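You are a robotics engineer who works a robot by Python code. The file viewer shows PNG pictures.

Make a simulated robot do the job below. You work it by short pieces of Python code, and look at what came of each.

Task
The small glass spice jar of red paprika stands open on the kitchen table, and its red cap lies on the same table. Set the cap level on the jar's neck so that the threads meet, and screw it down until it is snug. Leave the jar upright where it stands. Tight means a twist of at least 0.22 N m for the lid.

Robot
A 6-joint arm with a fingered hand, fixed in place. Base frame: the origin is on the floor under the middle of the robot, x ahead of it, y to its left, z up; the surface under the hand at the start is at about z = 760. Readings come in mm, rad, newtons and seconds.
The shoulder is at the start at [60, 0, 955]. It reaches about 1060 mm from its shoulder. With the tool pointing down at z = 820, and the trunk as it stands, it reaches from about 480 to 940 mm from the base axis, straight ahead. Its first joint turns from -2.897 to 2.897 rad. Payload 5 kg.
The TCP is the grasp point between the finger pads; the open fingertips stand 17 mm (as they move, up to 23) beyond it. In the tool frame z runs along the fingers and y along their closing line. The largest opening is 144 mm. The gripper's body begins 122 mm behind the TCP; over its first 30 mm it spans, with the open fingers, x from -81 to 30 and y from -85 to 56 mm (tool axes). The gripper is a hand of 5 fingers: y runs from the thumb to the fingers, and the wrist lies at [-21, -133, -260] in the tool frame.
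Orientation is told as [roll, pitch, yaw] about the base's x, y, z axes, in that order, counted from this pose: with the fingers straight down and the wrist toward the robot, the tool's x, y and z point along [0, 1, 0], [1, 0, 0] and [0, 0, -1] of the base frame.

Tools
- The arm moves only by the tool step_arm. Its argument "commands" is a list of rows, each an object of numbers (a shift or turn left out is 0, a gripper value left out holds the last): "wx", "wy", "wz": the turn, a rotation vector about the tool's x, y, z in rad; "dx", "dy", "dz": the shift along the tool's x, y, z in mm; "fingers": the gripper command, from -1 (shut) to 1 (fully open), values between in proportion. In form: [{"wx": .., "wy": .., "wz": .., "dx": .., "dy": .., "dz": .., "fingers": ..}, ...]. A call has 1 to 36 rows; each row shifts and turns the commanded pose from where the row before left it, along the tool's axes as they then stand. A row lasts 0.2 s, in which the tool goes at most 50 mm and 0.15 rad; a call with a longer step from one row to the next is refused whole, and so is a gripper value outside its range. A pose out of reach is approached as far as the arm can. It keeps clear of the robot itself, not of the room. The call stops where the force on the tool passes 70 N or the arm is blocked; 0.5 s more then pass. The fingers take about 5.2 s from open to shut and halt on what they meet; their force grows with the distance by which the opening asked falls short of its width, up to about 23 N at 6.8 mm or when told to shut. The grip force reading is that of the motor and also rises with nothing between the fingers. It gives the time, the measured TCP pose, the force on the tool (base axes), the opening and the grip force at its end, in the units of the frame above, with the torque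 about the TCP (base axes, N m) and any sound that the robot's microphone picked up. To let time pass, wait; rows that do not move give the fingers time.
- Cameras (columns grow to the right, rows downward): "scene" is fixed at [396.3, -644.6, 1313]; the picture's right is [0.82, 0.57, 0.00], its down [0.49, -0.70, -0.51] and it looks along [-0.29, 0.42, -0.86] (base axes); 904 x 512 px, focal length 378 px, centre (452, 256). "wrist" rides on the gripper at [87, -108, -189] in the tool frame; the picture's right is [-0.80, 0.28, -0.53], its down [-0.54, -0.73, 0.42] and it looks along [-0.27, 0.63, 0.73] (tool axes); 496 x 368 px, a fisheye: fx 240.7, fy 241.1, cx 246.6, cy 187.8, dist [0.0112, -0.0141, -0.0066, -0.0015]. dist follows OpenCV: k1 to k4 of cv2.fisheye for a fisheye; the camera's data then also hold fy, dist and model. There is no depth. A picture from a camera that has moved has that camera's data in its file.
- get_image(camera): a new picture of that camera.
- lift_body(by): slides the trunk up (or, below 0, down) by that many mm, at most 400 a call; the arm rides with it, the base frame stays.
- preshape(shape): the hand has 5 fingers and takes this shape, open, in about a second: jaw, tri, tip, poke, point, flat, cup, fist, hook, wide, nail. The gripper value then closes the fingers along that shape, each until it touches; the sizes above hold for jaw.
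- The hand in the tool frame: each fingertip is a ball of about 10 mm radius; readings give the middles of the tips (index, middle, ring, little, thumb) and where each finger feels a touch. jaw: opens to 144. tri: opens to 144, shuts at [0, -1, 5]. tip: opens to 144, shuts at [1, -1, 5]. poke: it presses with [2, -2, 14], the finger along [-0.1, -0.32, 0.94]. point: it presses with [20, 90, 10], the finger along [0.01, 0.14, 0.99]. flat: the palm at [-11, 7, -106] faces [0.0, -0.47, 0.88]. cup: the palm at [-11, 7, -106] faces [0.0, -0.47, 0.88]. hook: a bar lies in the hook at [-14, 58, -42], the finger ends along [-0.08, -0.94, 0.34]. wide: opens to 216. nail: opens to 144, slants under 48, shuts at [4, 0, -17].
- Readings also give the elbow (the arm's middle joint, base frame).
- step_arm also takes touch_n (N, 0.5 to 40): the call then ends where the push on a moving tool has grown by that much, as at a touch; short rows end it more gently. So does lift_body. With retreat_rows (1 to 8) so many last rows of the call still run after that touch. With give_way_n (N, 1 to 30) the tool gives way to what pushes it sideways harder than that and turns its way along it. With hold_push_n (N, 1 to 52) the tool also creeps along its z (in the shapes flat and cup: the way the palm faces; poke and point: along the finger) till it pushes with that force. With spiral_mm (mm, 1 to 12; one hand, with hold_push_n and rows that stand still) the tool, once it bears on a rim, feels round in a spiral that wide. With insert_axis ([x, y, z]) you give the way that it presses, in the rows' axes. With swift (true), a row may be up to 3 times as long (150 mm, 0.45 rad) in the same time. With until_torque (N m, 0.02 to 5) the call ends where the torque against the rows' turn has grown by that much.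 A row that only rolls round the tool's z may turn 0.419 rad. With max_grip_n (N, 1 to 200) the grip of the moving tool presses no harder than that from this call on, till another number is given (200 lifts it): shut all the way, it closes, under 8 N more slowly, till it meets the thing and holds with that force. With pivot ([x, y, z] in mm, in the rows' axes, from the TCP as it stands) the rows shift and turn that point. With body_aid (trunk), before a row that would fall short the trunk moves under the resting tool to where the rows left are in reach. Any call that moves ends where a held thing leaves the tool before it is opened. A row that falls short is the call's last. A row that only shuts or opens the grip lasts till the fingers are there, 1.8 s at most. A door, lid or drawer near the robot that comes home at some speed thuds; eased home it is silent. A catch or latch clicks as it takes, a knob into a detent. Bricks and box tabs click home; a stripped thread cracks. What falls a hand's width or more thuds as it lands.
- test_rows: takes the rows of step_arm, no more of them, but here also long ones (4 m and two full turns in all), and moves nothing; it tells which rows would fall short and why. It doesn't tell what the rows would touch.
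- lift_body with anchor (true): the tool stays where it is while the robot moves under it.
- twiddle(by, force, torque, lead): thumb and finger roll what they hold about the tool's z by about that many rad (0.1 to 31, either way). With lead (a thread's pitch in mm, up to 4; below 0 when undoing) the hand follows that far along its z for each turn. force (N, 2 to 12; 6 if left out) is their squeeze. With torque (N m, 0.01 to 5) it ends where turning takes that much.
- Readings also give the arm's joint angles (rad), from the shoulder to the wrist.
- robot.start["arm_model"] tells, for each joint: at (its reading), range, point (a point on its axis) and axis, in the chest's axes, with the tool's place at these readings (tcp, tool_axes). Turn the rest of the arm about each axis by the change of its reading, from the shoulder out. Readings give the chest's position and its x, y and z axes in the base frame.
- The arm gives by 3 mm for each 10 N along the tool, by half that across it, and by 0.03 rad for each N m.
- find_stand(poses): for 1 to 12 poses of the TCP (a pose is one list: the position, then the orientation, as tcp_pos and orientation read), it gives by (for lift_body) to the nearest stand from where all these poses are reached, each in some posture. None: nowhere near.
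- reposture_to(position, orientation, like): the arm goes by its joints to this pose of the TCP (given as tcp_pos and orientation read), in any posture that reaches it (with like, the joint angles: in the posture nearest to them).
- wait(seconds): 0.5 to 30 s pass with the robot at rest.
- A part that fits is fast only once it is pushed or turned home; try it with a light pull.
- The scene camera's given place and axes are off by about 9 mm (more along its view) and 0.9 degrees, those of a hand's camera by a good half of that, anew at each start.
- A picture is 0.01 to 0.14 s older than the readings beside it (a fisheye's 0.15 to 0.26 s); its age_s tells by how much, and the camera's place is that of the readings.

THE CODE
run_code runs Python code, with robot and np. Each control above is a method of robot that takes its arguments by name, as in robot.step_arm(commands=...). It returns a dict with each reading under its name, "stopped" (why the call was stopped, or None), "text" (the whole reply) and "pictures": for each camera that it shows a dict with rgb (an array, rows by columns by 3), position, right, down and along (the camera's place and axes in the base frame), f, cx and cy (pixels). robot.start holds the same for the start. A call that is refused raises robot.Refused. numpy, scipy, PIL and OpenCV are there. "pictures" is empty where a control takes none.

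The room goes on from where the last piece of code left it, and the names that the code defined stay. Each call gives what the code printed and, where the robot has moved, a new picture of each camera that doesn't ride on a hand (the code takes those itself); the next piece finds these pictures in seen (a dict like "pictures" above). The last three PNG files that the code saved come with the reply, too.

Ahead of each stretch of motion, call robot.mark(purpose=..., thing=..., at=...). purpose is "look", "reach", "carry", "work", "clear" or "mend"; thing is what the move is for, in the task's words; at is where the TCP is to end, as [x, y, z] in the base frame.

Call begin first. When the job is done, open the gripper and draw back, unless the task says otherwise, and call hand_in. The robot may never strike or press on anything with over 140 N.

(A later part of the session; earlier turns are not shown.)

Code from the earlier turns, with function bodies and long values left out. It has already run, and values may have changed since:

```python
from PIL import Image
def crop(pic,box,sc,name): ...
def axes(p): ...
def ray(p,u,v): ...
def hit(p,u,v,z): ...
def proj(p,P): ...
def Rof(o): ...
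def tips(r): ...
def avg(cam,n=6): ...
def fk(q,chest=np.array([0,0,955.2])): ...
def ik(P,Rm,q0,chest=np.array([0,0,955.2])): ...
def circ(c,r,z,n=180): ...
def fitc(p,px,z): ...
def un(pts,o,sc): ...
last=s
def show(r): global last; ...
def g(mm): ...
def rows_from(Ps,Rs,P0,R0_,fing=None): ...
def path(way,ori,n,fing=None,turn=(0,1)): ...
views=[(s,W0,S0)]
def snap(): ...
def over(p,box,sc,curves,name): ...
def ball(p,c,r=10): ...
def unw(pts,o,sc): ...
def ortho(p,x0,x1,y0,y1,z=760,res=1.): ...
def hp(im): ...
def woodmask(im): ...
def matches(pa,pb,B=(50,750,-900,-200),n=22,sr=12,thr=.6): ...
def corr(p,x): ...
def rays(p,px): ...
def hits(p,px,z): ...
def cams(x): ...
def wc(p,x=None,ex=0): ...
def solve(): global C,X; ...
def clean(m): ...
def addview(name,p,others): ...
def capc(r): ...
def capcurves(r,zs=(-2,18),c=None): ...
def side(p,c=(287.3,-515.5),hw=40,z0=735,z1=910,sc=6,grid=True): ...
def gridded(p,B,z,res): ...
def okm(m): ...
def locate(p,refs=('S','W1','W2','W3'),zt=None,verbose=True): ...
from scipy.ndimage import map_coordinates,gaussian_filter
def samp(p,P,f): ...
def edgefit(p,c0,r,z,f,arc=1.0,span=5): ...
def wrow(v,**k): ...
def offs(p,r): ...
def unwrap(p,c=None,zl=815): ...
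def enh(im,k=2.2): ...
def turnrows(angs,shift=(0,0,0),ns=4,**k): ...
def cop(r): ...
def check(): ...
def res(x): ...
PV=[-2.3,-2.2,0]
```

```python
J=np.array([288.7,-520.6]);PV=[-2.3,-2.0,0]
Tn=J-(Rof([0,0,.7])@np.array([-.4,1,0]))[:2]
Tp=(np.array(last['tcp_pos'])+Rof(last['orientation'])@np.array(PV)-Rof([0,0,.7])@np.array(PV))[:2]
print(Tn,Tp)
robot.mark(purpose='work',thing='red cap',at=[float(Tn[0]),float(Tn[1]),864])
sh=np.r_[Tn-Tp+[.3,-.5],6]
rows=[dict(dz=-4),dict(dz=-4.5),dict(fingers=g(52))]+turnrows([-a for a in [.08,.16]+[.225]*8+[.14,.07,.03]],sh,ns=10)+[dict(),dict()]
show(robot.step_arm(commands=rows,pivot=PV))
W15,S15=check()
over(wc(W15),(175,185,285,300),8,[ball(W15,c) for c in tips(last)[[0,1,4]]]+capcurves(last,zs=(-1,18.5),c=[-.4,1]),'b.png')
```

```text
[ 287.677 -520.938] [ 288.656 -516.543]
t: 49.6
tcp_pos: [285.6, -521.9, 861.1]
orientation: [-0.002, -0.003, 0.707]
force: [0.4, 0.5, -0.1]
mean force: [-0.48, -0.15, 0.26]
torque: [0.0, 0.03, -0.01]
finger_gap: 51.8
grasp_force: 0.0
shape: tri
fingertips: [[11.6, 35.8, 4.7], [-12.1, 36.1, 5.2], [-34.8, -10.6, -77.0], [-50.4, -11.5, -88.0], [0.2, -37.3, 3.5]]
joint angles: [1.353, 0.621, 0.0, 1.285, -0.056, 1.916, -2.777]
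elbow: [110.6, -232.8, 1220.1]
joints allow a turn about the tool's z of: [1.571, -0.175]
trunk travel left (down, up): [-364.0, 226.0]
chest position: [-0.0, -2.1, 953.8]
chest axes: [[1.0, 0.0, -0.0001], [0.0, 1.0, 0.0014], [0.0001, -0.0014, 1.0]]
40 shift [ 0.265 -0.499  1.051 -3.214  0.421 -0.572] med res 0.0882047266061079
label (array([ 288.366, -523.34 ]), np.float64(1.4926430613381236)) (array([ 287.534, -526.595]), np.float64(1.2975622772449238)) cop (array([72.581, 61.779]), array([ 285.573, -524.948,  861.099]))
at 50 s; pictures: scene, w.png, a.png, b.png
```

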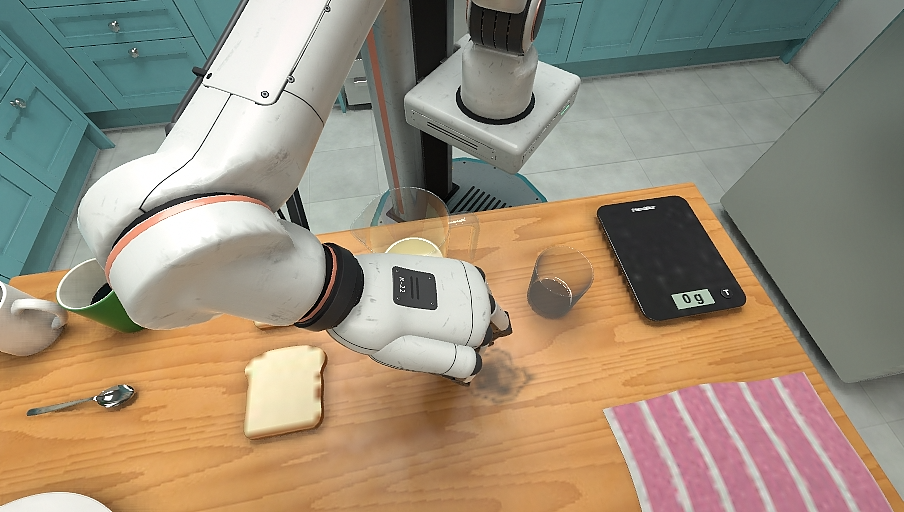

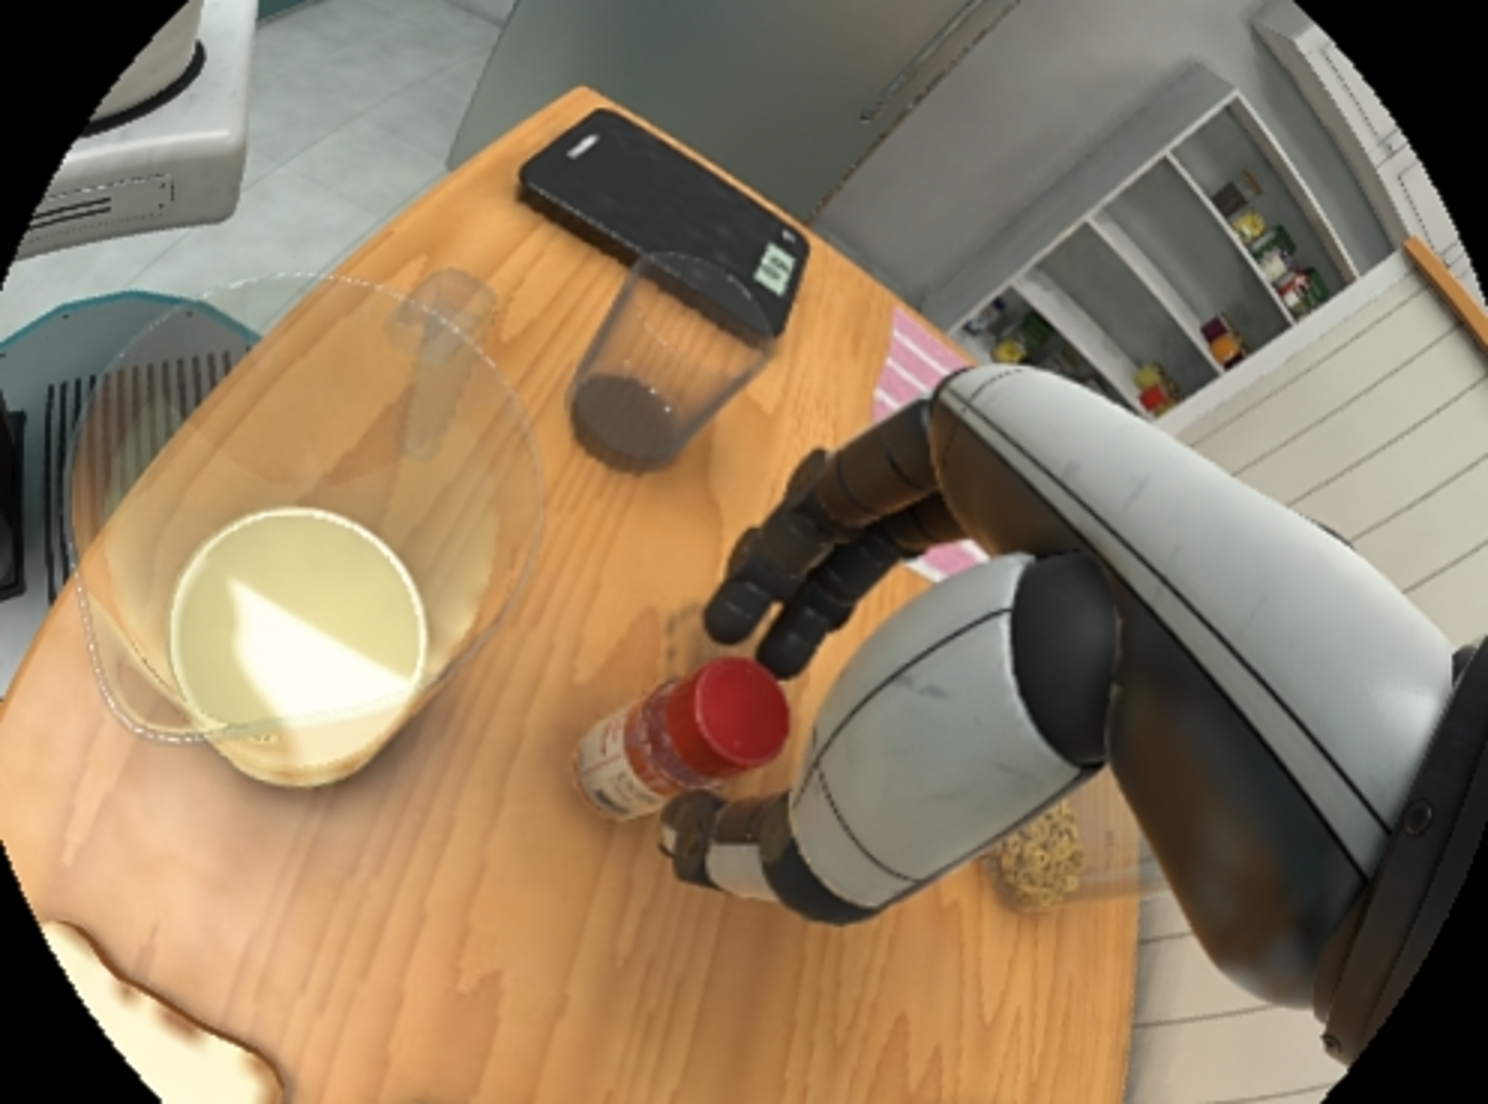

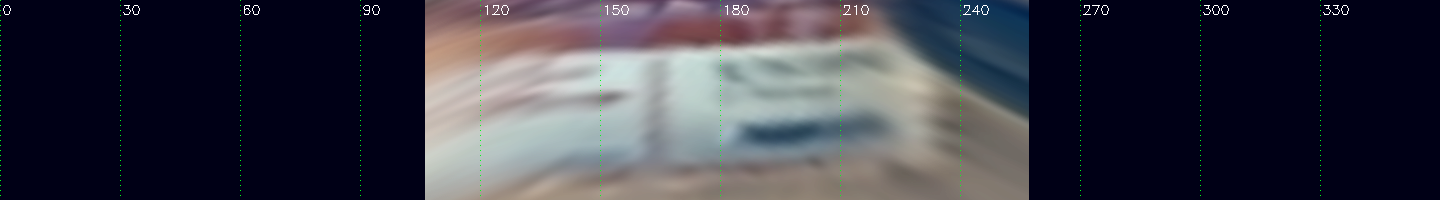

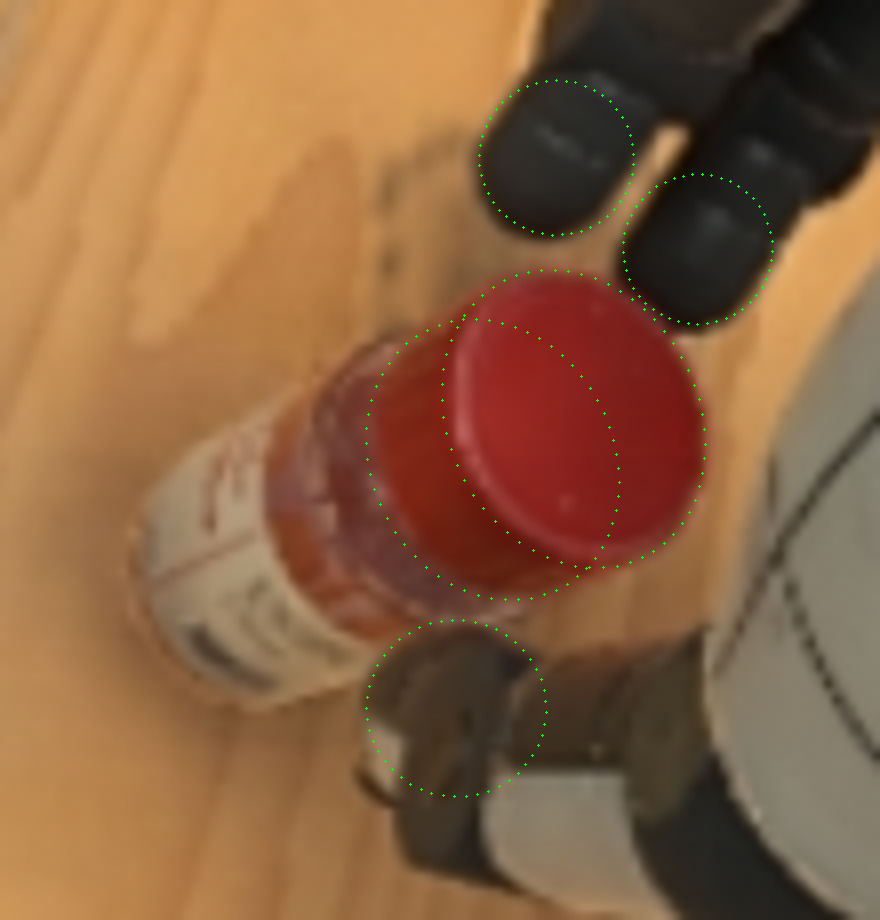

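```python
def labelc(q,rgb,c=(289,-521),z=815):
    G=gaussian_filter(rgb[...,2].astype(float),.5);c=np.array(c,float)
    for it in range(3): c,e=edgefit(q,c,22.5,z,G,arc=(-.9,.7),span=3)
    return c,e
def captop(q,rgb,c,z):
    x=rgb.astype(float);f=gaussian_filter(x[...,1]/(x[...,0]+10),.5);c=np.array(c,float)
    for it in range(3): c,e=edgefit(q,c,18.3,z,f,arc=(1.7,4.6),span=3)
    return c,e
for n,(r,w,_) in enumerate(views):
    if n>=3 and abs(r['orientation'][2]-.7)<.05:
        q=wc(w);R=Rof(r['orientation']);cam=q['position']
        # hand place taken from the camera's own pose
        hand=w['position']-R@np.array([86.5,-108.3,-189.5]);ex=hand+R@np.array([-1.1,.8,-2])
        c,e=labelc(q,w['rgb']);ct,e2=captop(q,w['rgb'],ex[:2],ex[2])
        print(n,r['t'],'hand',hand,'label',c,round(e,2),'label-ex',c-ex[:2],'cap-ex',ct-ex[:2],round(e2,2))
Image.fromarray(enh(unwrap(W15,labelc(wc(W15),W15['rgb'])[0]),1.6)).save('a.png')
```

```text
4 13.7 hand [ 286.492 -516.09   904.587] label [ 288.727 -515.737] 0.25 label-ex [0.917 0.683] cap-ex [-0.121  0.567] 1.16
5 16.5 hand [ 286.109 -514.946  876.441] label [ 289.523 -519.252] 0.21 label-ex [ 2.091 -3.969] cap-ex [0.211 0.642] 0.91
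6 17.8 hand [ 285.352 -515.337  875.614] label [ 288.504 -519.59 ] 0.26 label-ex [ 1.831 -3.918] cap-ex [-0.023  0.671] 0.91
7 19.1 hand [ 283.909 -519.046  875.941] label [ 287.821 -519.544] 0.22 label-ex [ 2.589 -0.16 ] cap-ex [0.278 0.662] 0.95
8 20.9 hand [ 286.643 -517.995  865.431] label [ 290.196 -519.741] 0.25 label-ex [ 2.235 -1.41 ] cap-ex [0.09  0.534] 0.91
11 32.4 hand [ 285.456 -519.042  861.291] label [ 288.799 -519.181] 0.18 label-ex [2.035 0.183] cap-ex [-0.248  0.102] 0.75
12 34.9 hand [ 285.12  -518.184  862.085] label [ 287.756 -521.79 ] 0.22 label-ex [ 1.32  -3.268] cap-ex [-0.098 -2.364] 0.93
13 36.4 hand [ 287.361 -515.701  860.217] label [ 289.005 -518.944] 0.21 label-ex [ 0.327 -2.909] cap-ex [ 1.095 -1.534] 0.91
16 49.6 hand [ 285.006 -521.54   859.799] label [ 289.181 -521.464] 0.22 label-ex [2.859 0.394] cap-ex [0.726 0.366] 1.09
at 50 s; pictures: a.png
```

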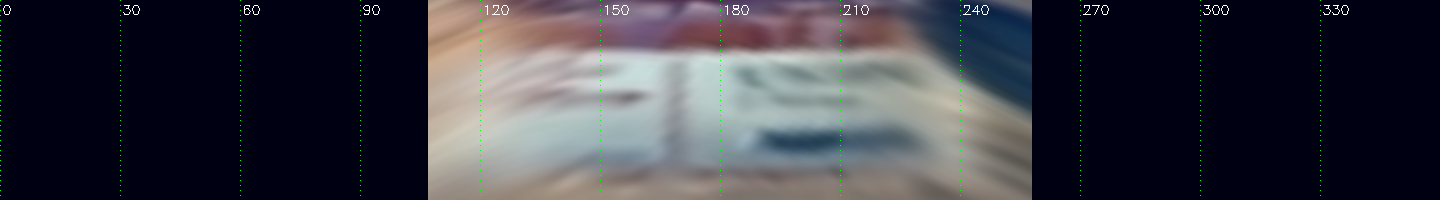

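```python
show(robot.step_arm(commands=[wrow([.6,0,0],fingers=-1),dict(fingers=-1)]+[dict()]*6))
print(capc(last))
if last['grasp_force']>12:
    show(robot.step_arm(commands=[dict()]*5,hold_push_n=20))
    print(capc(last));PV=[float(v) for v in capc(last)[0]]+[0]
def check():
    w,sc=snap();q,x=locate(w);a=labelc(wc(w),w['rgb']);print('label',a,labelc(q,w['rgb']),'cop',cop(last))
    Image.fromarray(enh(unwrap(w,a[0]),1.6)).save('a.png');crop(w,(175,195,285,295),9,'b.png');return w,sc
W16,S16=check()
```

```text
t: 52.5
tcp_pos: [286.1, -521.5, 859.5]
orientation: [0.0, -0.002, 0.704]
force: [-0.5, -0.3, -0.5]
mean force: [-0.09, 0.26, -0.02]
torque: [0.01, -0.02, 0.01]
finger_gap: 29.4
grasp_force: 22.7
shape: tri
fingertips: [[12.4, 23.6, 4.4], [-12.4, 24.8, 4.8], [-34.7, -6.3, -92.9], [-51.9, -8.2, -99.7], [0.4, -27.2, 3.4]]
touch: [[8.8, 15.4, 4.9], [-7.5, 18.4, 4.9], -, -, [-0.4, -19.4, 4.2]]
joint angles: [1.353, 0.621, 0.0, 1.288, -0.052, 1.913, -2.773]
elbow: [110.6, -232.8, 1220.1]
joints allow a turn about the tool's z of: [1.571, -0.175]
trunk travel left (down, up): [-364.0, 226.0]
chest position: [-0.0, -2.2, 953.8]
chest axes: [[1.0, 0.0, -0.0001], [0.0, 1.0, 0.0014], [0.0001, -0.0014, 1.0]]
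(array([-1.172, -0.011]), np.float64(27.23392826461717))
t: 53.7
tcp_pos: [286.1, -521.4, 857.9]
orientation: [-0.006, -0.005, 0.703]
force: [-1.7, 0.2, 19.6]
mean force: [-1.73, 1.06, 14.01]
torque: [-0.05, 0.05, -0.01]
finger_gap: 30.5
grasp_force: 23.3
shape: tri
fingertips: [[13.0, 22.2, 5.3], [-11.9, 22.5, 5.3], [-34.7, -6.3, -92.9], [-51.9, -8.2, -99.7], [-0.4, -27.9, 3.3]]
touch: [[10.1, 16.5, 4.9], [-8.5, 16.5, 5.3], -, -, [-0.7, -20.2, 3.8]]
joint angles: [1.353, 0.623, 0.0, 1.292, -0.044, 1.901, -2.772]
elbow: [113.5, -233.4, 1220.0]
joints allow a turn about the tool's z of: [1.571, -0.175]
trunk travel left (down, up): [-364.0, 226.0]
chest position: [-1.2, -0.3, 954.8]
chest axes: [[1.0, 0.0, 0.0005], [0.0, 1.0, 0.0005], [-0.0005, -0.0005, 1.0]]
(array([ 0.266, -1.236]), np.float64(26.67224157249924))
45 shift [ 0.16  -0.375  1.562  1.968  0.577 -0.247] med res 0.10665294319400688
label (array([ 287.234, -523.115]), np.float64(0.20580897974255252)) (array([ 288.136, -523.357]), np.float64(0.20618966804929093)) cop (array([  9.721, -10.433]), array([ 284.985, -521.996,  857.892]))
at 54 s; pictures: scene, w.png, a.png, b.png
```

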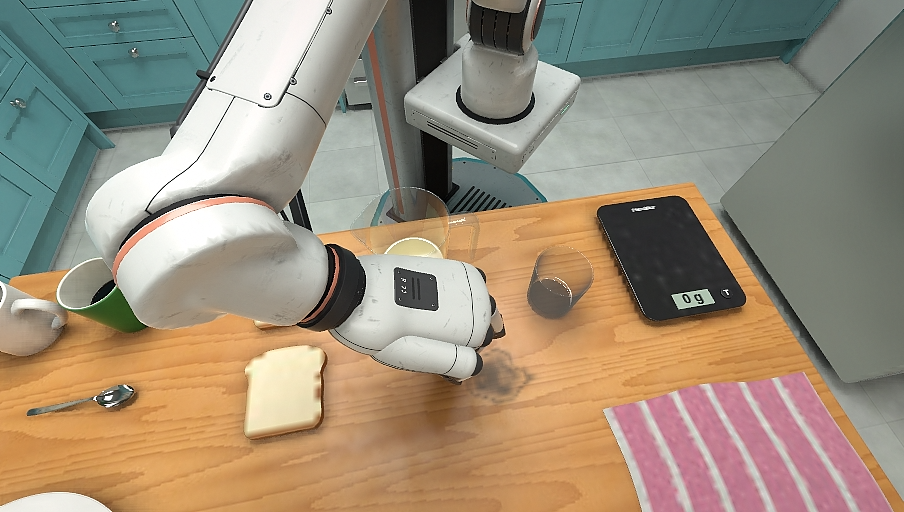

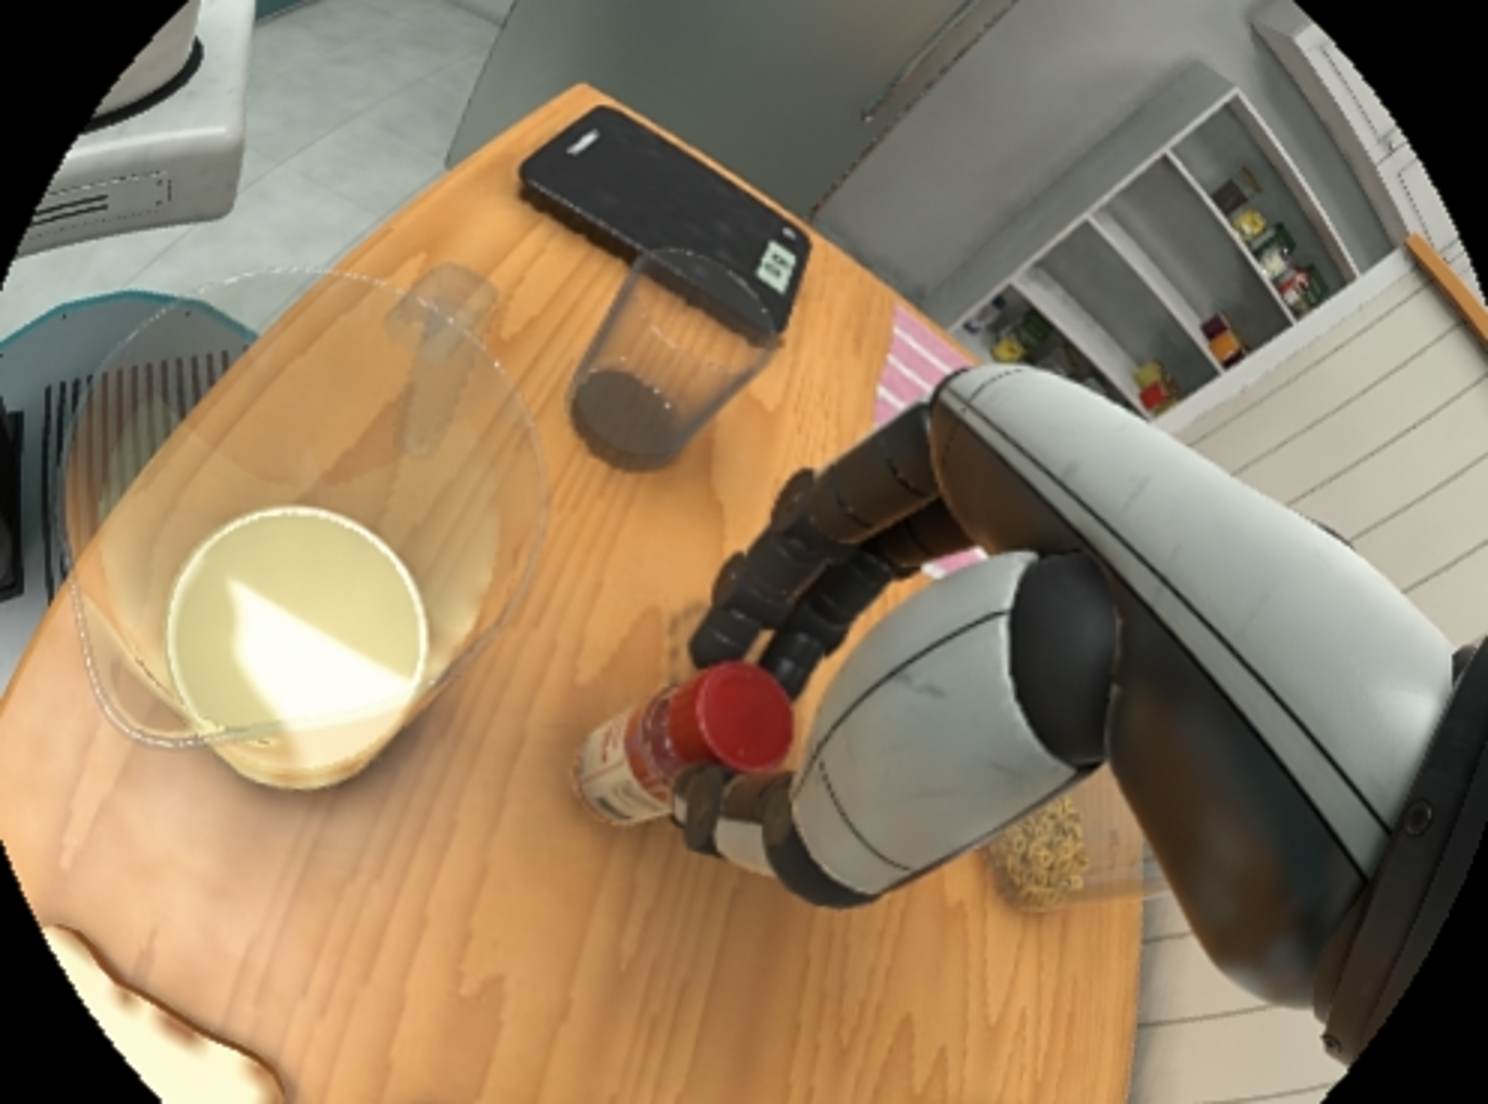

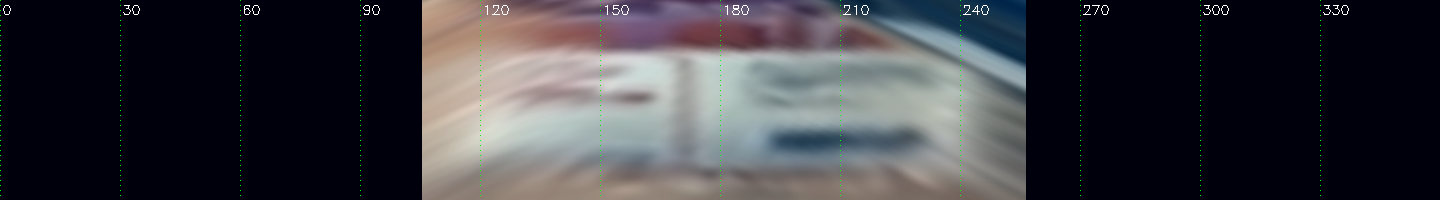

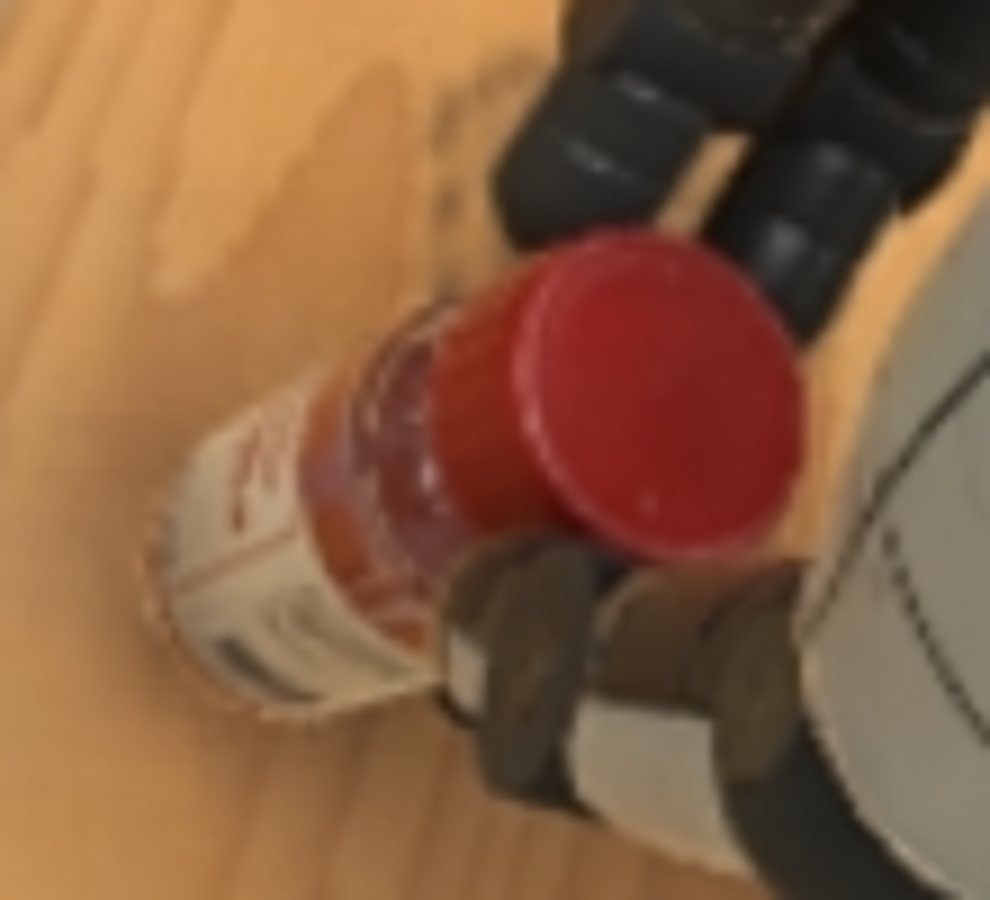

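```python
PV=[-1.0,-.4,0]
robot.mark(purpose='work',thing='red cap',at=[288,-521,857])
show(robot.step_arm(commands=turnrows([.02,.04]+[.06]*19+[.03],(-.6,.3,0))+[dict()],hold_push_n=25,until_torque=0.29,pivot=PV))
print(capc(last))
W17,S17=check()
```

```text
t: 58.6
tcp_pos: [289.2, -522.8, 856.1]
orientation: [-0.002, -0.012, -0.522]
force: [1.6, -0.7, 25.6]
torque: [-0.06, -0.01, 0.13]
finger_gap: 31.6
grasp_force: 22.4
shape: tri
fingertips: [[13.4, 21.3, 5.0], [-11.8, 24.6, 5.8], [-34.7, -6.3, -92.9], [-51.9, -8.2, -99.7], [-5.6, -27.2, 2.7]]
touch: [[9.3, 14.2, 4.7], [-9.3, 18.8, 4.6], -, -, [-4.8, -19.1, 3.1]]
joint angles: [1.36, 0.209, 0.0, 1.904, 0.557, 0.824, -1.573]
elbow: [82.6, -111.4, 1292.8]
joints allow a turn about the tool's z of: [0.349, -1.396]
trunk travel left (down, up): [-364.0, 226.0]
chest position: [-1.1, 0.1, 954.8]
chest axes: [[1.0, 0.0, 0.0005], [0.0, 1.0, 0.0], [-0.0005, 0.0, 1.0]]
(array([-2.275, -0.531]), np.float64(26.875517767898007))
195 shift [-0.277  0.477  0.089  1.539 -1.226  2.418] med res 0.07668714436877622
label (array([ 292.853, -520.585]), np.float64(1.574369076233018)) (array([ 292.698, -519.995]), np.float64(1.5541864232850915)) cop (array([-4.814,  0.971]), array([ 288.355, -523.467,  856.097]))
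at 59 s; pictures: scene, w.png, a.png, b.png
```

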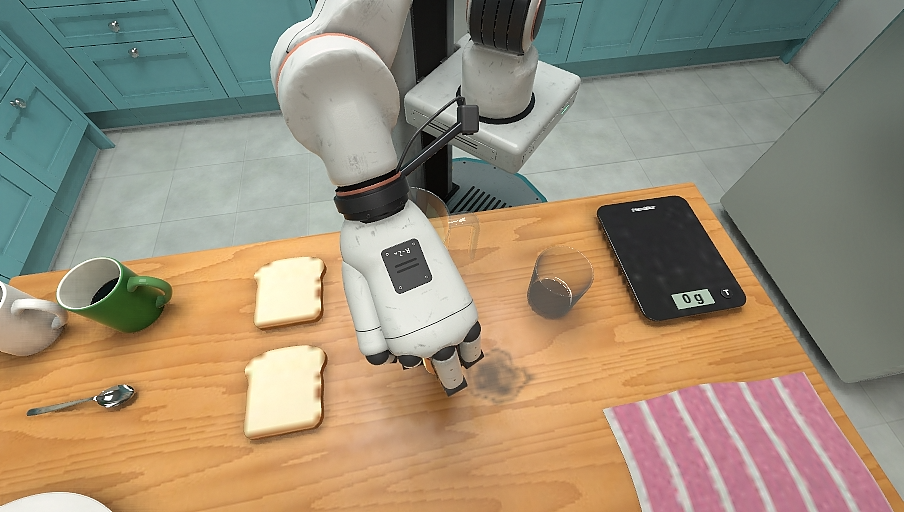

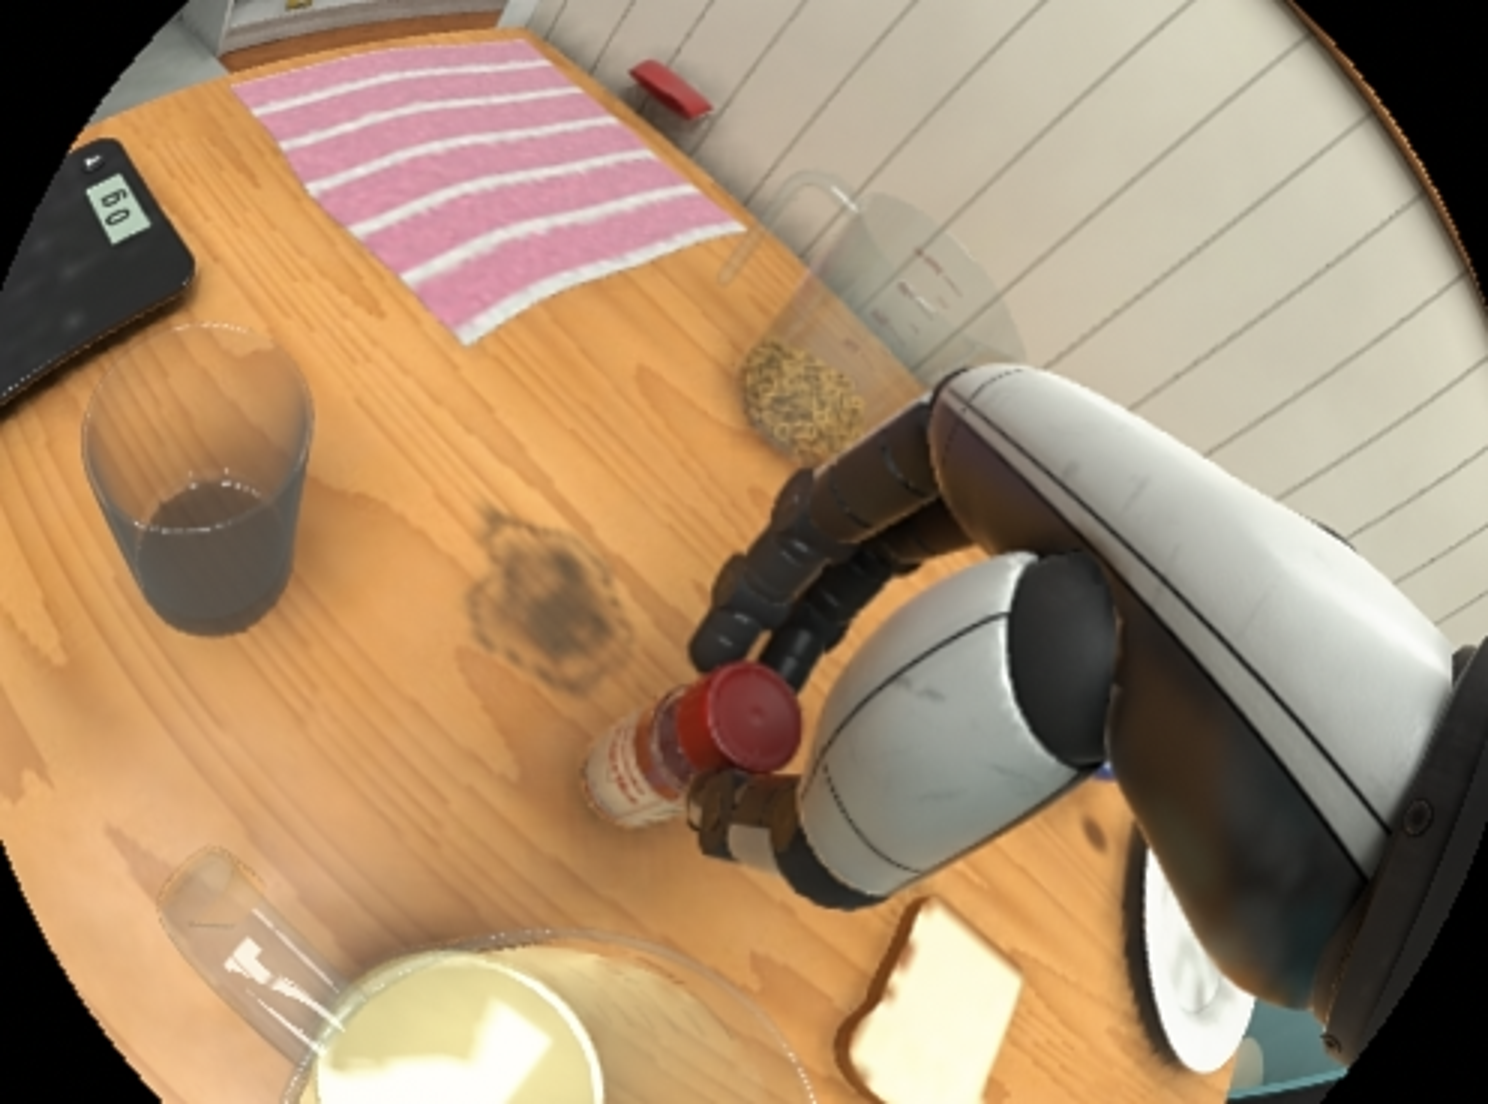

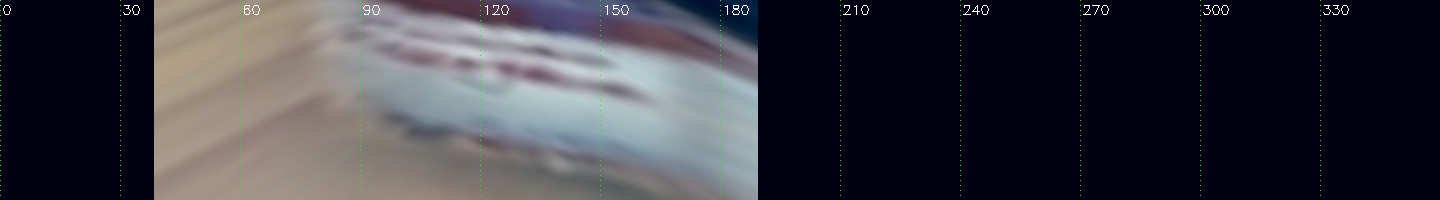

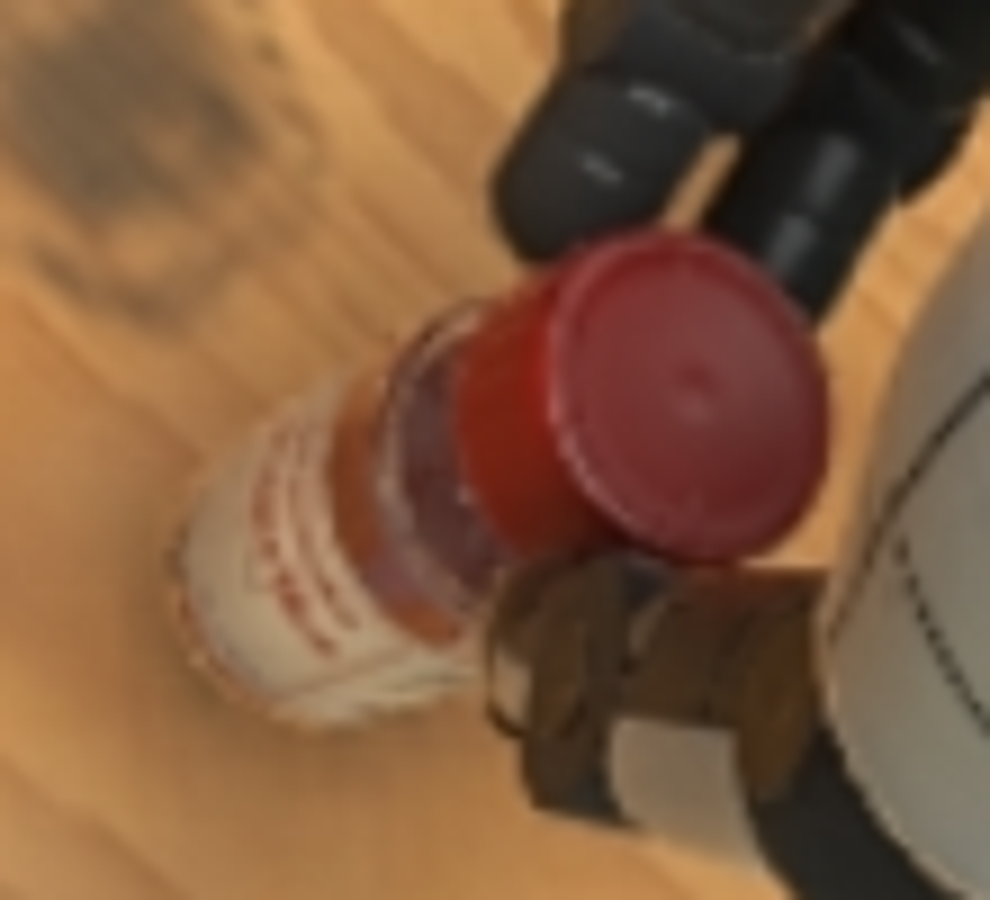

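```python
def labelc(q,rgb,c=None,z=815):
    G=gaussian_filter(rgb[...,2].astype(float),.5);best=None
    c0=cop(last)[1][:2] if c is None else np.array(c,float)
    for d in [(0,0),(3,0),(-3,0),(0,3),(0,-3),(-3,-3),(3,-3),(3,3),(-3,3)]:
        c=c0+d
        for it in range(3): c,e=edgefit(q,c,22.5,z,G,arc=(-.8,.7),span=3)
        if best is None or e<best[1]: best=(c,e)
    return best
a=labelc(wc(W17),W17['rgb']);print(a)
Image.fromarray(np.vstack([enh(unwrap(W16,np.array([287.2,-523.1])),1.6),enh(unwrap(W17,a[0]),1.6)])).save('a.png')
Image.fromarray(np.hstack([side(p,c=c,z0=660,z1=915,sc=5) for p,c in ((W15,(288,-521.5)),(W16,(287,-523)),(W17,a[0]))])).save('b.png')
```

```text
(array([ 288.394, -528.529]), np.float64(0.23638780156807218))
at 59 s; pictures: a.png, b.png
```

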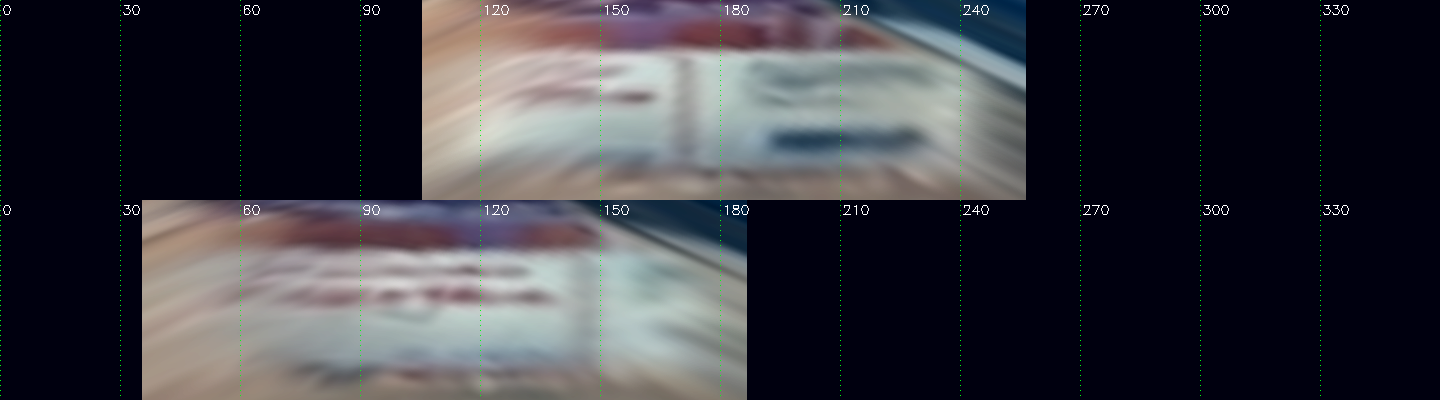

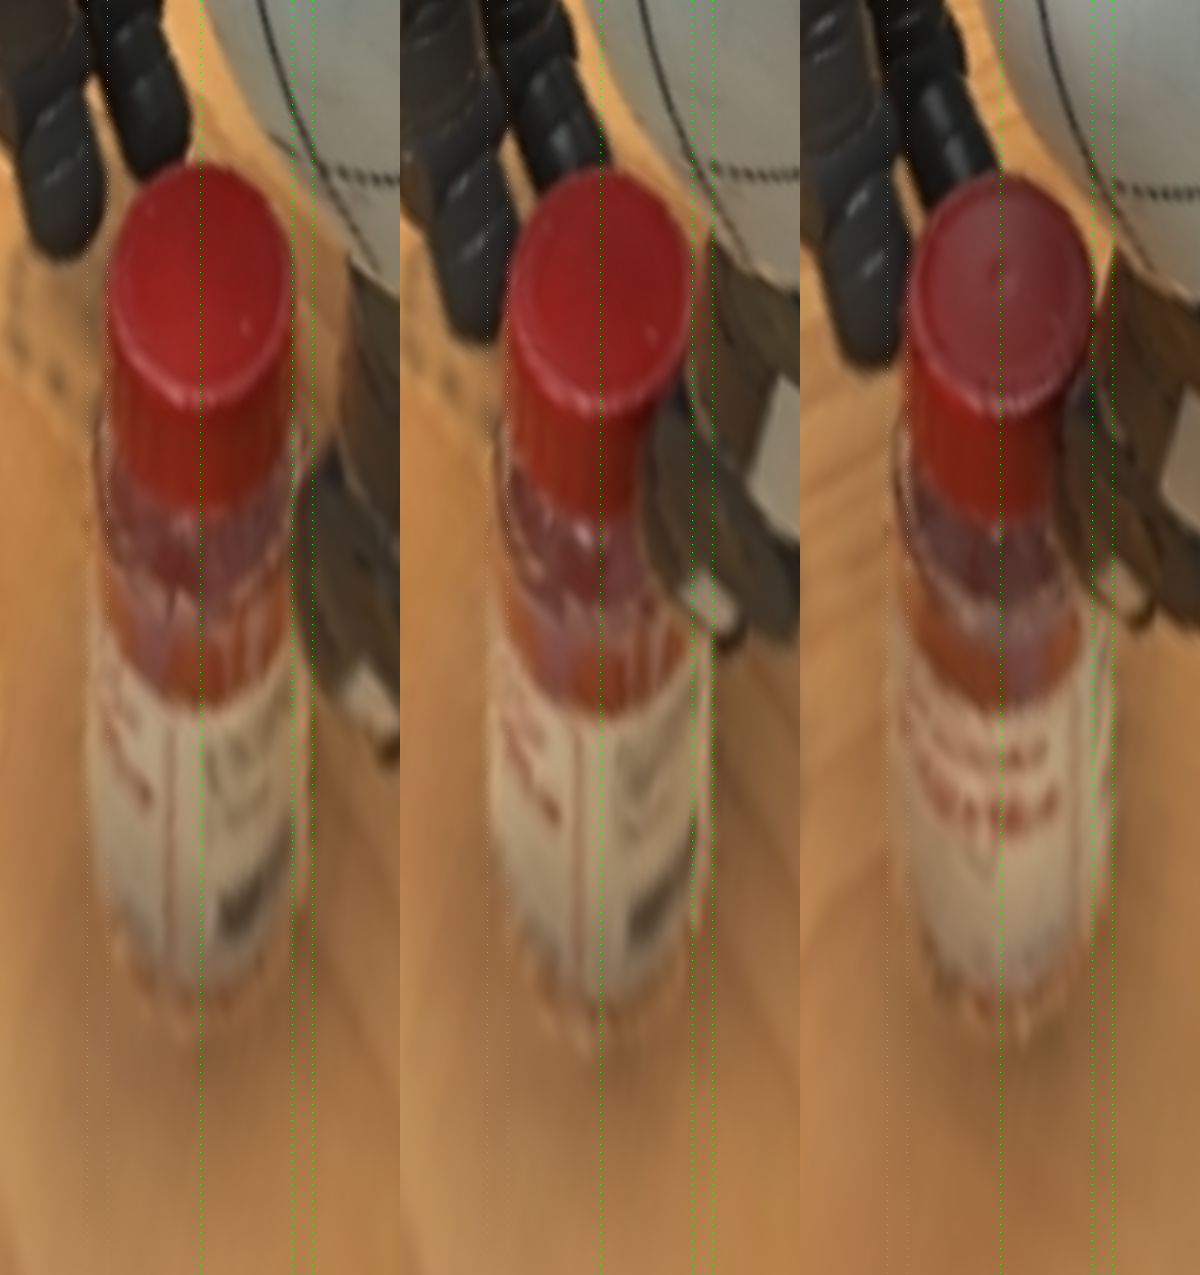

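```python
PV=[-3.0,-.4,0]
robot.mark(purpose='work',thing='red cap',at=[289,-524,854])
rows=[dict(),dict()]+[dict(wz=a,dx=.2) for a in [.05,.08,.08,.08,.08,.08]]
show(robot.step_arm(commands=rows,hold_push_n=38,until_torque=0.16,pivot=PV))
print(capc(last))
W18,S18=check()
```

```text
t: 60.7
tcp_pos: [291.1, -524.9, 853.8]
orientation: [-0.004, -0.024, -0.969]
force: [3.0, 0.3, 35.4]
torque: [-0.12, 0.06, 0.28]
finger_gap: 32.3
grasp_force: 23.0
shape: tri
fingertips: [[12.8, 20.0, 4.5], [-12.3, 24.6, 4.1], [-34.7, -6.3, -92.9], [-51.9, -8.2, -99.7], [-8.0, -25.7, 3.1]]
touch: [[8.5, 13.9, 3.6], [-10.3, 18.6, 4.4], -, -, [-7.7, -19.3, 3.0]]
joint angles: [1.26, 0.113, 0.0, 2.037, 0.375, 0.443, -0.803]
elbow: [84.2, -75.2, 1301.9]
joints allow a turn about the tool's z of: [0.0, -1.92]
trunk travel left (down, up): [-364.0, 226.0]
chest position: [-0.2, 1.2, 954.8]
chest axes: [[1.0, 0.0, 0.0006], [0.0, 1.0, -0.0008], [-0.0006, 0.0008, 1.0]]
(array([-3.839, -0.01 ]), np.float64(26.024367310769637))
208 shift [ 0.441  0.931  0.535  4.682 -4.292 25.134] med res 0.08489762742885887
label (array([ 286.289, -530.932]), np.float64(0.20846525622200326)) (array([ 287.173, -530.088]), np.float64(0.19252960944433872)) cop (array([-7.004, -2.822]), array([ 288.401, -526.268,  853.802]))
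at 61 s; pictures: scene, w.png, a.png, b.png
```

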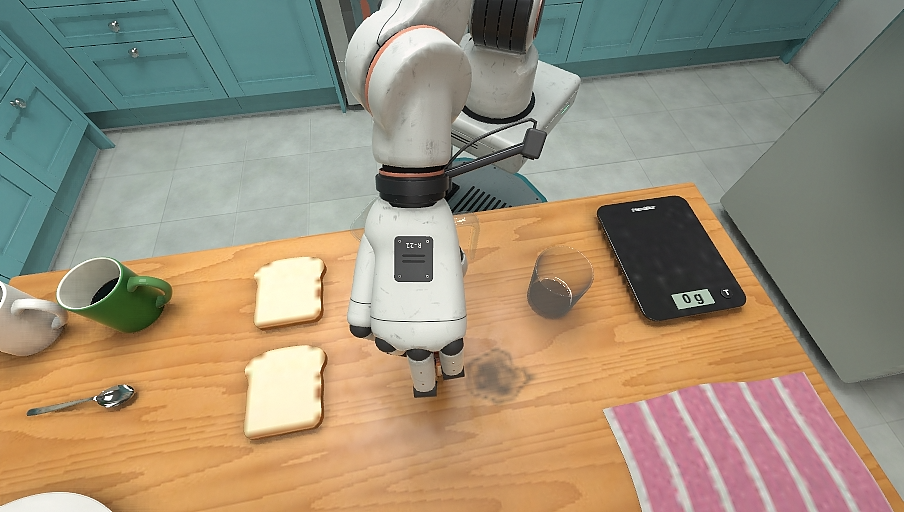

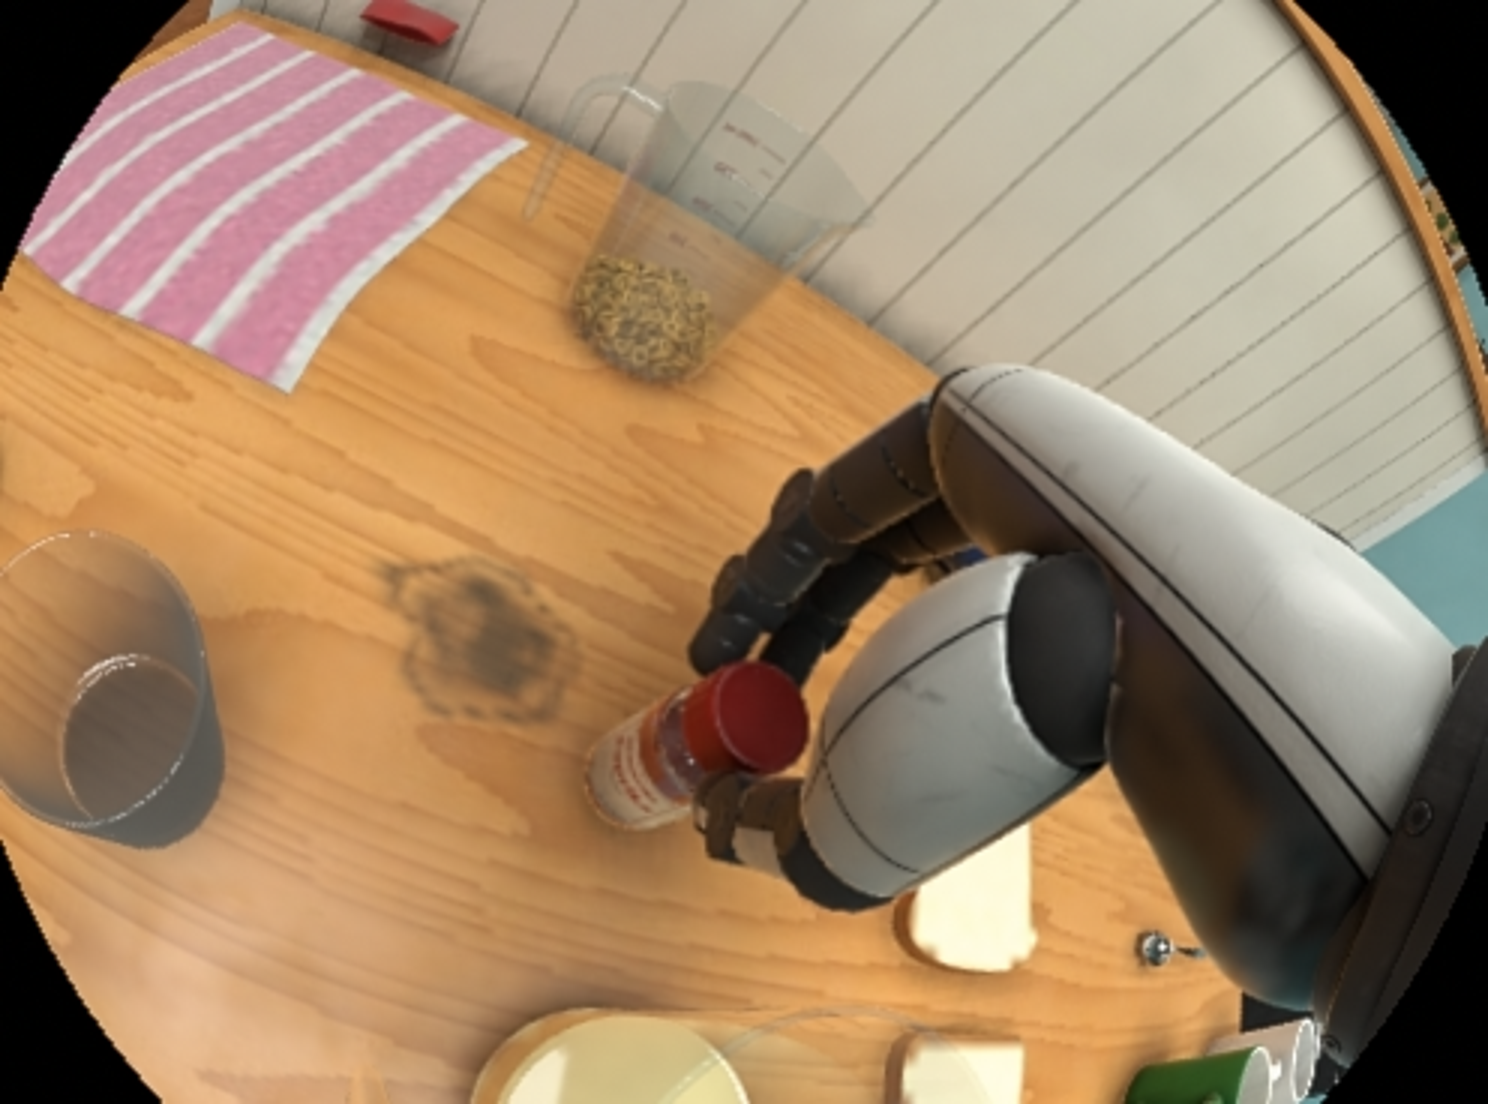

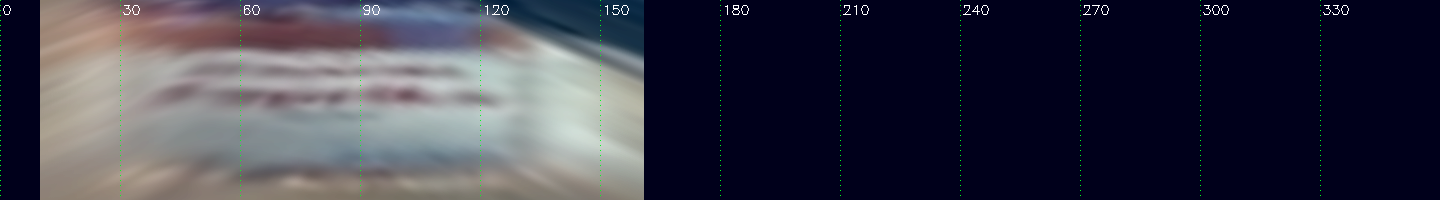

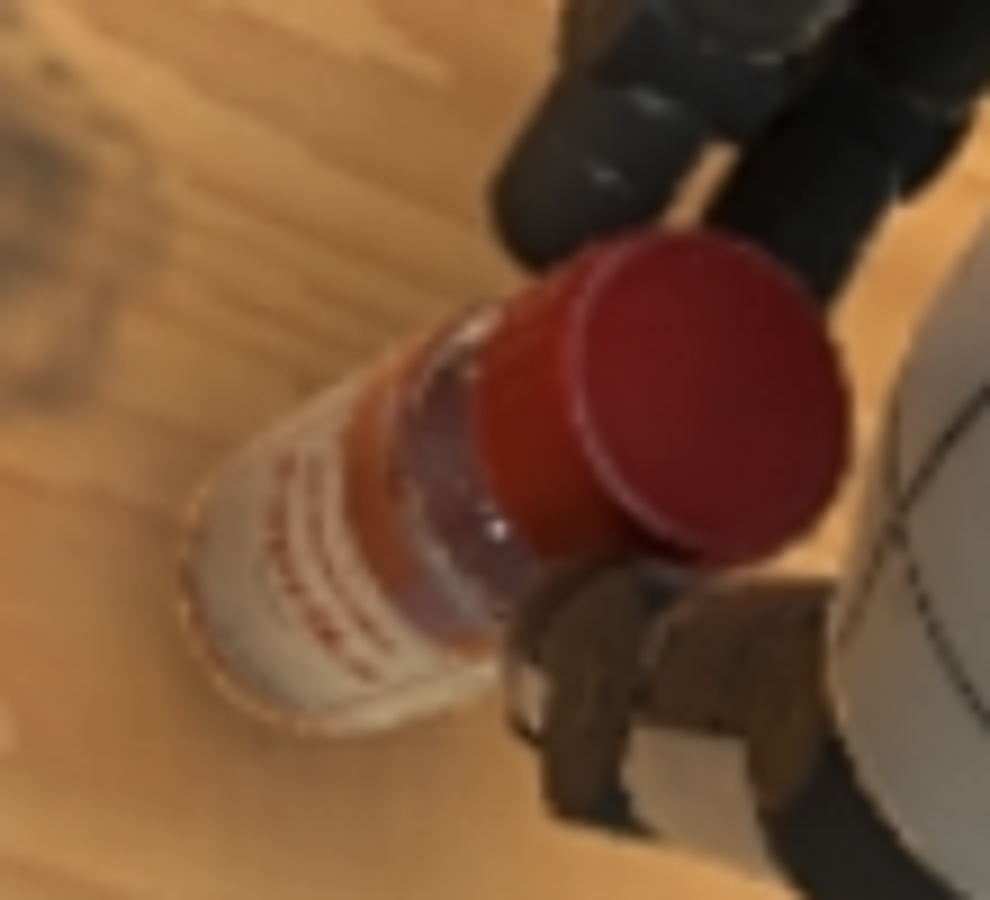

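```python
PV=[-4.0,-.2,0]
robot.mark(purpose='work',thing='red cap',at=[292,-526,852])
rows=[dict(dx=.3),dict(dx=.3)]+[dict(wz=a,dx=.25) for a in [.06,.08,.08,.08,.08]]
show(robot.step_arm(commands=rows,hold_push_n=49,until_torque=0.15,pivot=PV))
print(capc(last))
W19,S19=check()
```

```text
t: 62.5
tcp_pos: [295.2, -526.1, 840.4]
orientation: [0.007, -0.022, -1.345]
force: [-0.5, 3.3, 47.4]
torque: [-0.03, 0.29, 0.29]
finger_gap: 32.3
grasp_force: 22.9
shape: tri
fingertips: [[11.9, 16.0, 3.8], [-12.3, 24.6, 4.1], [-34.7, -6.3, -92.9], [-51.9, -8.2, -99.7], [-13.8, -27.6, 1.8]]
touch: [[8.4, 11.4, 5.5], [-10.7, 19.2, 6.0], -, -, [-10.5, -19.4, 4.6]]
joint angles: [1.141, 0.117, 0.0, 2.072, -0.485, 0.37, 0.445]
elbow: [95.8, -71.2, 1300.8]
joints allow a turn about the tool's z of: [0.0, 0.0]
trunk travel left (down, up): [-364.0, 226.0]
chest position: [-1.1, 1.9, 955.3]
chest axes: [[1.0, -0.0001, 0.001], [0.0001, 1.0, -0.0015], [-0.001, 0.0015, 1.0]]
(array([-7.999, -1.645]), np.float64(26.595287103157276))
164 shift [ 0.58   0.138  0.68  -2.373 -1.257 40.532] med res 0.12764122996821925
label (array([ 285.62 , -527.926]), np.float64(0.3316839903698424)) (array([ 286.487, -528.246]), np.float64(0.3319584304066134)) cop (array([-1.32 , -5.578]), array([ 291.257, -526.801,  840.368]))
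at 62 s; pictures: scene, w.png, a.png, b.png
```

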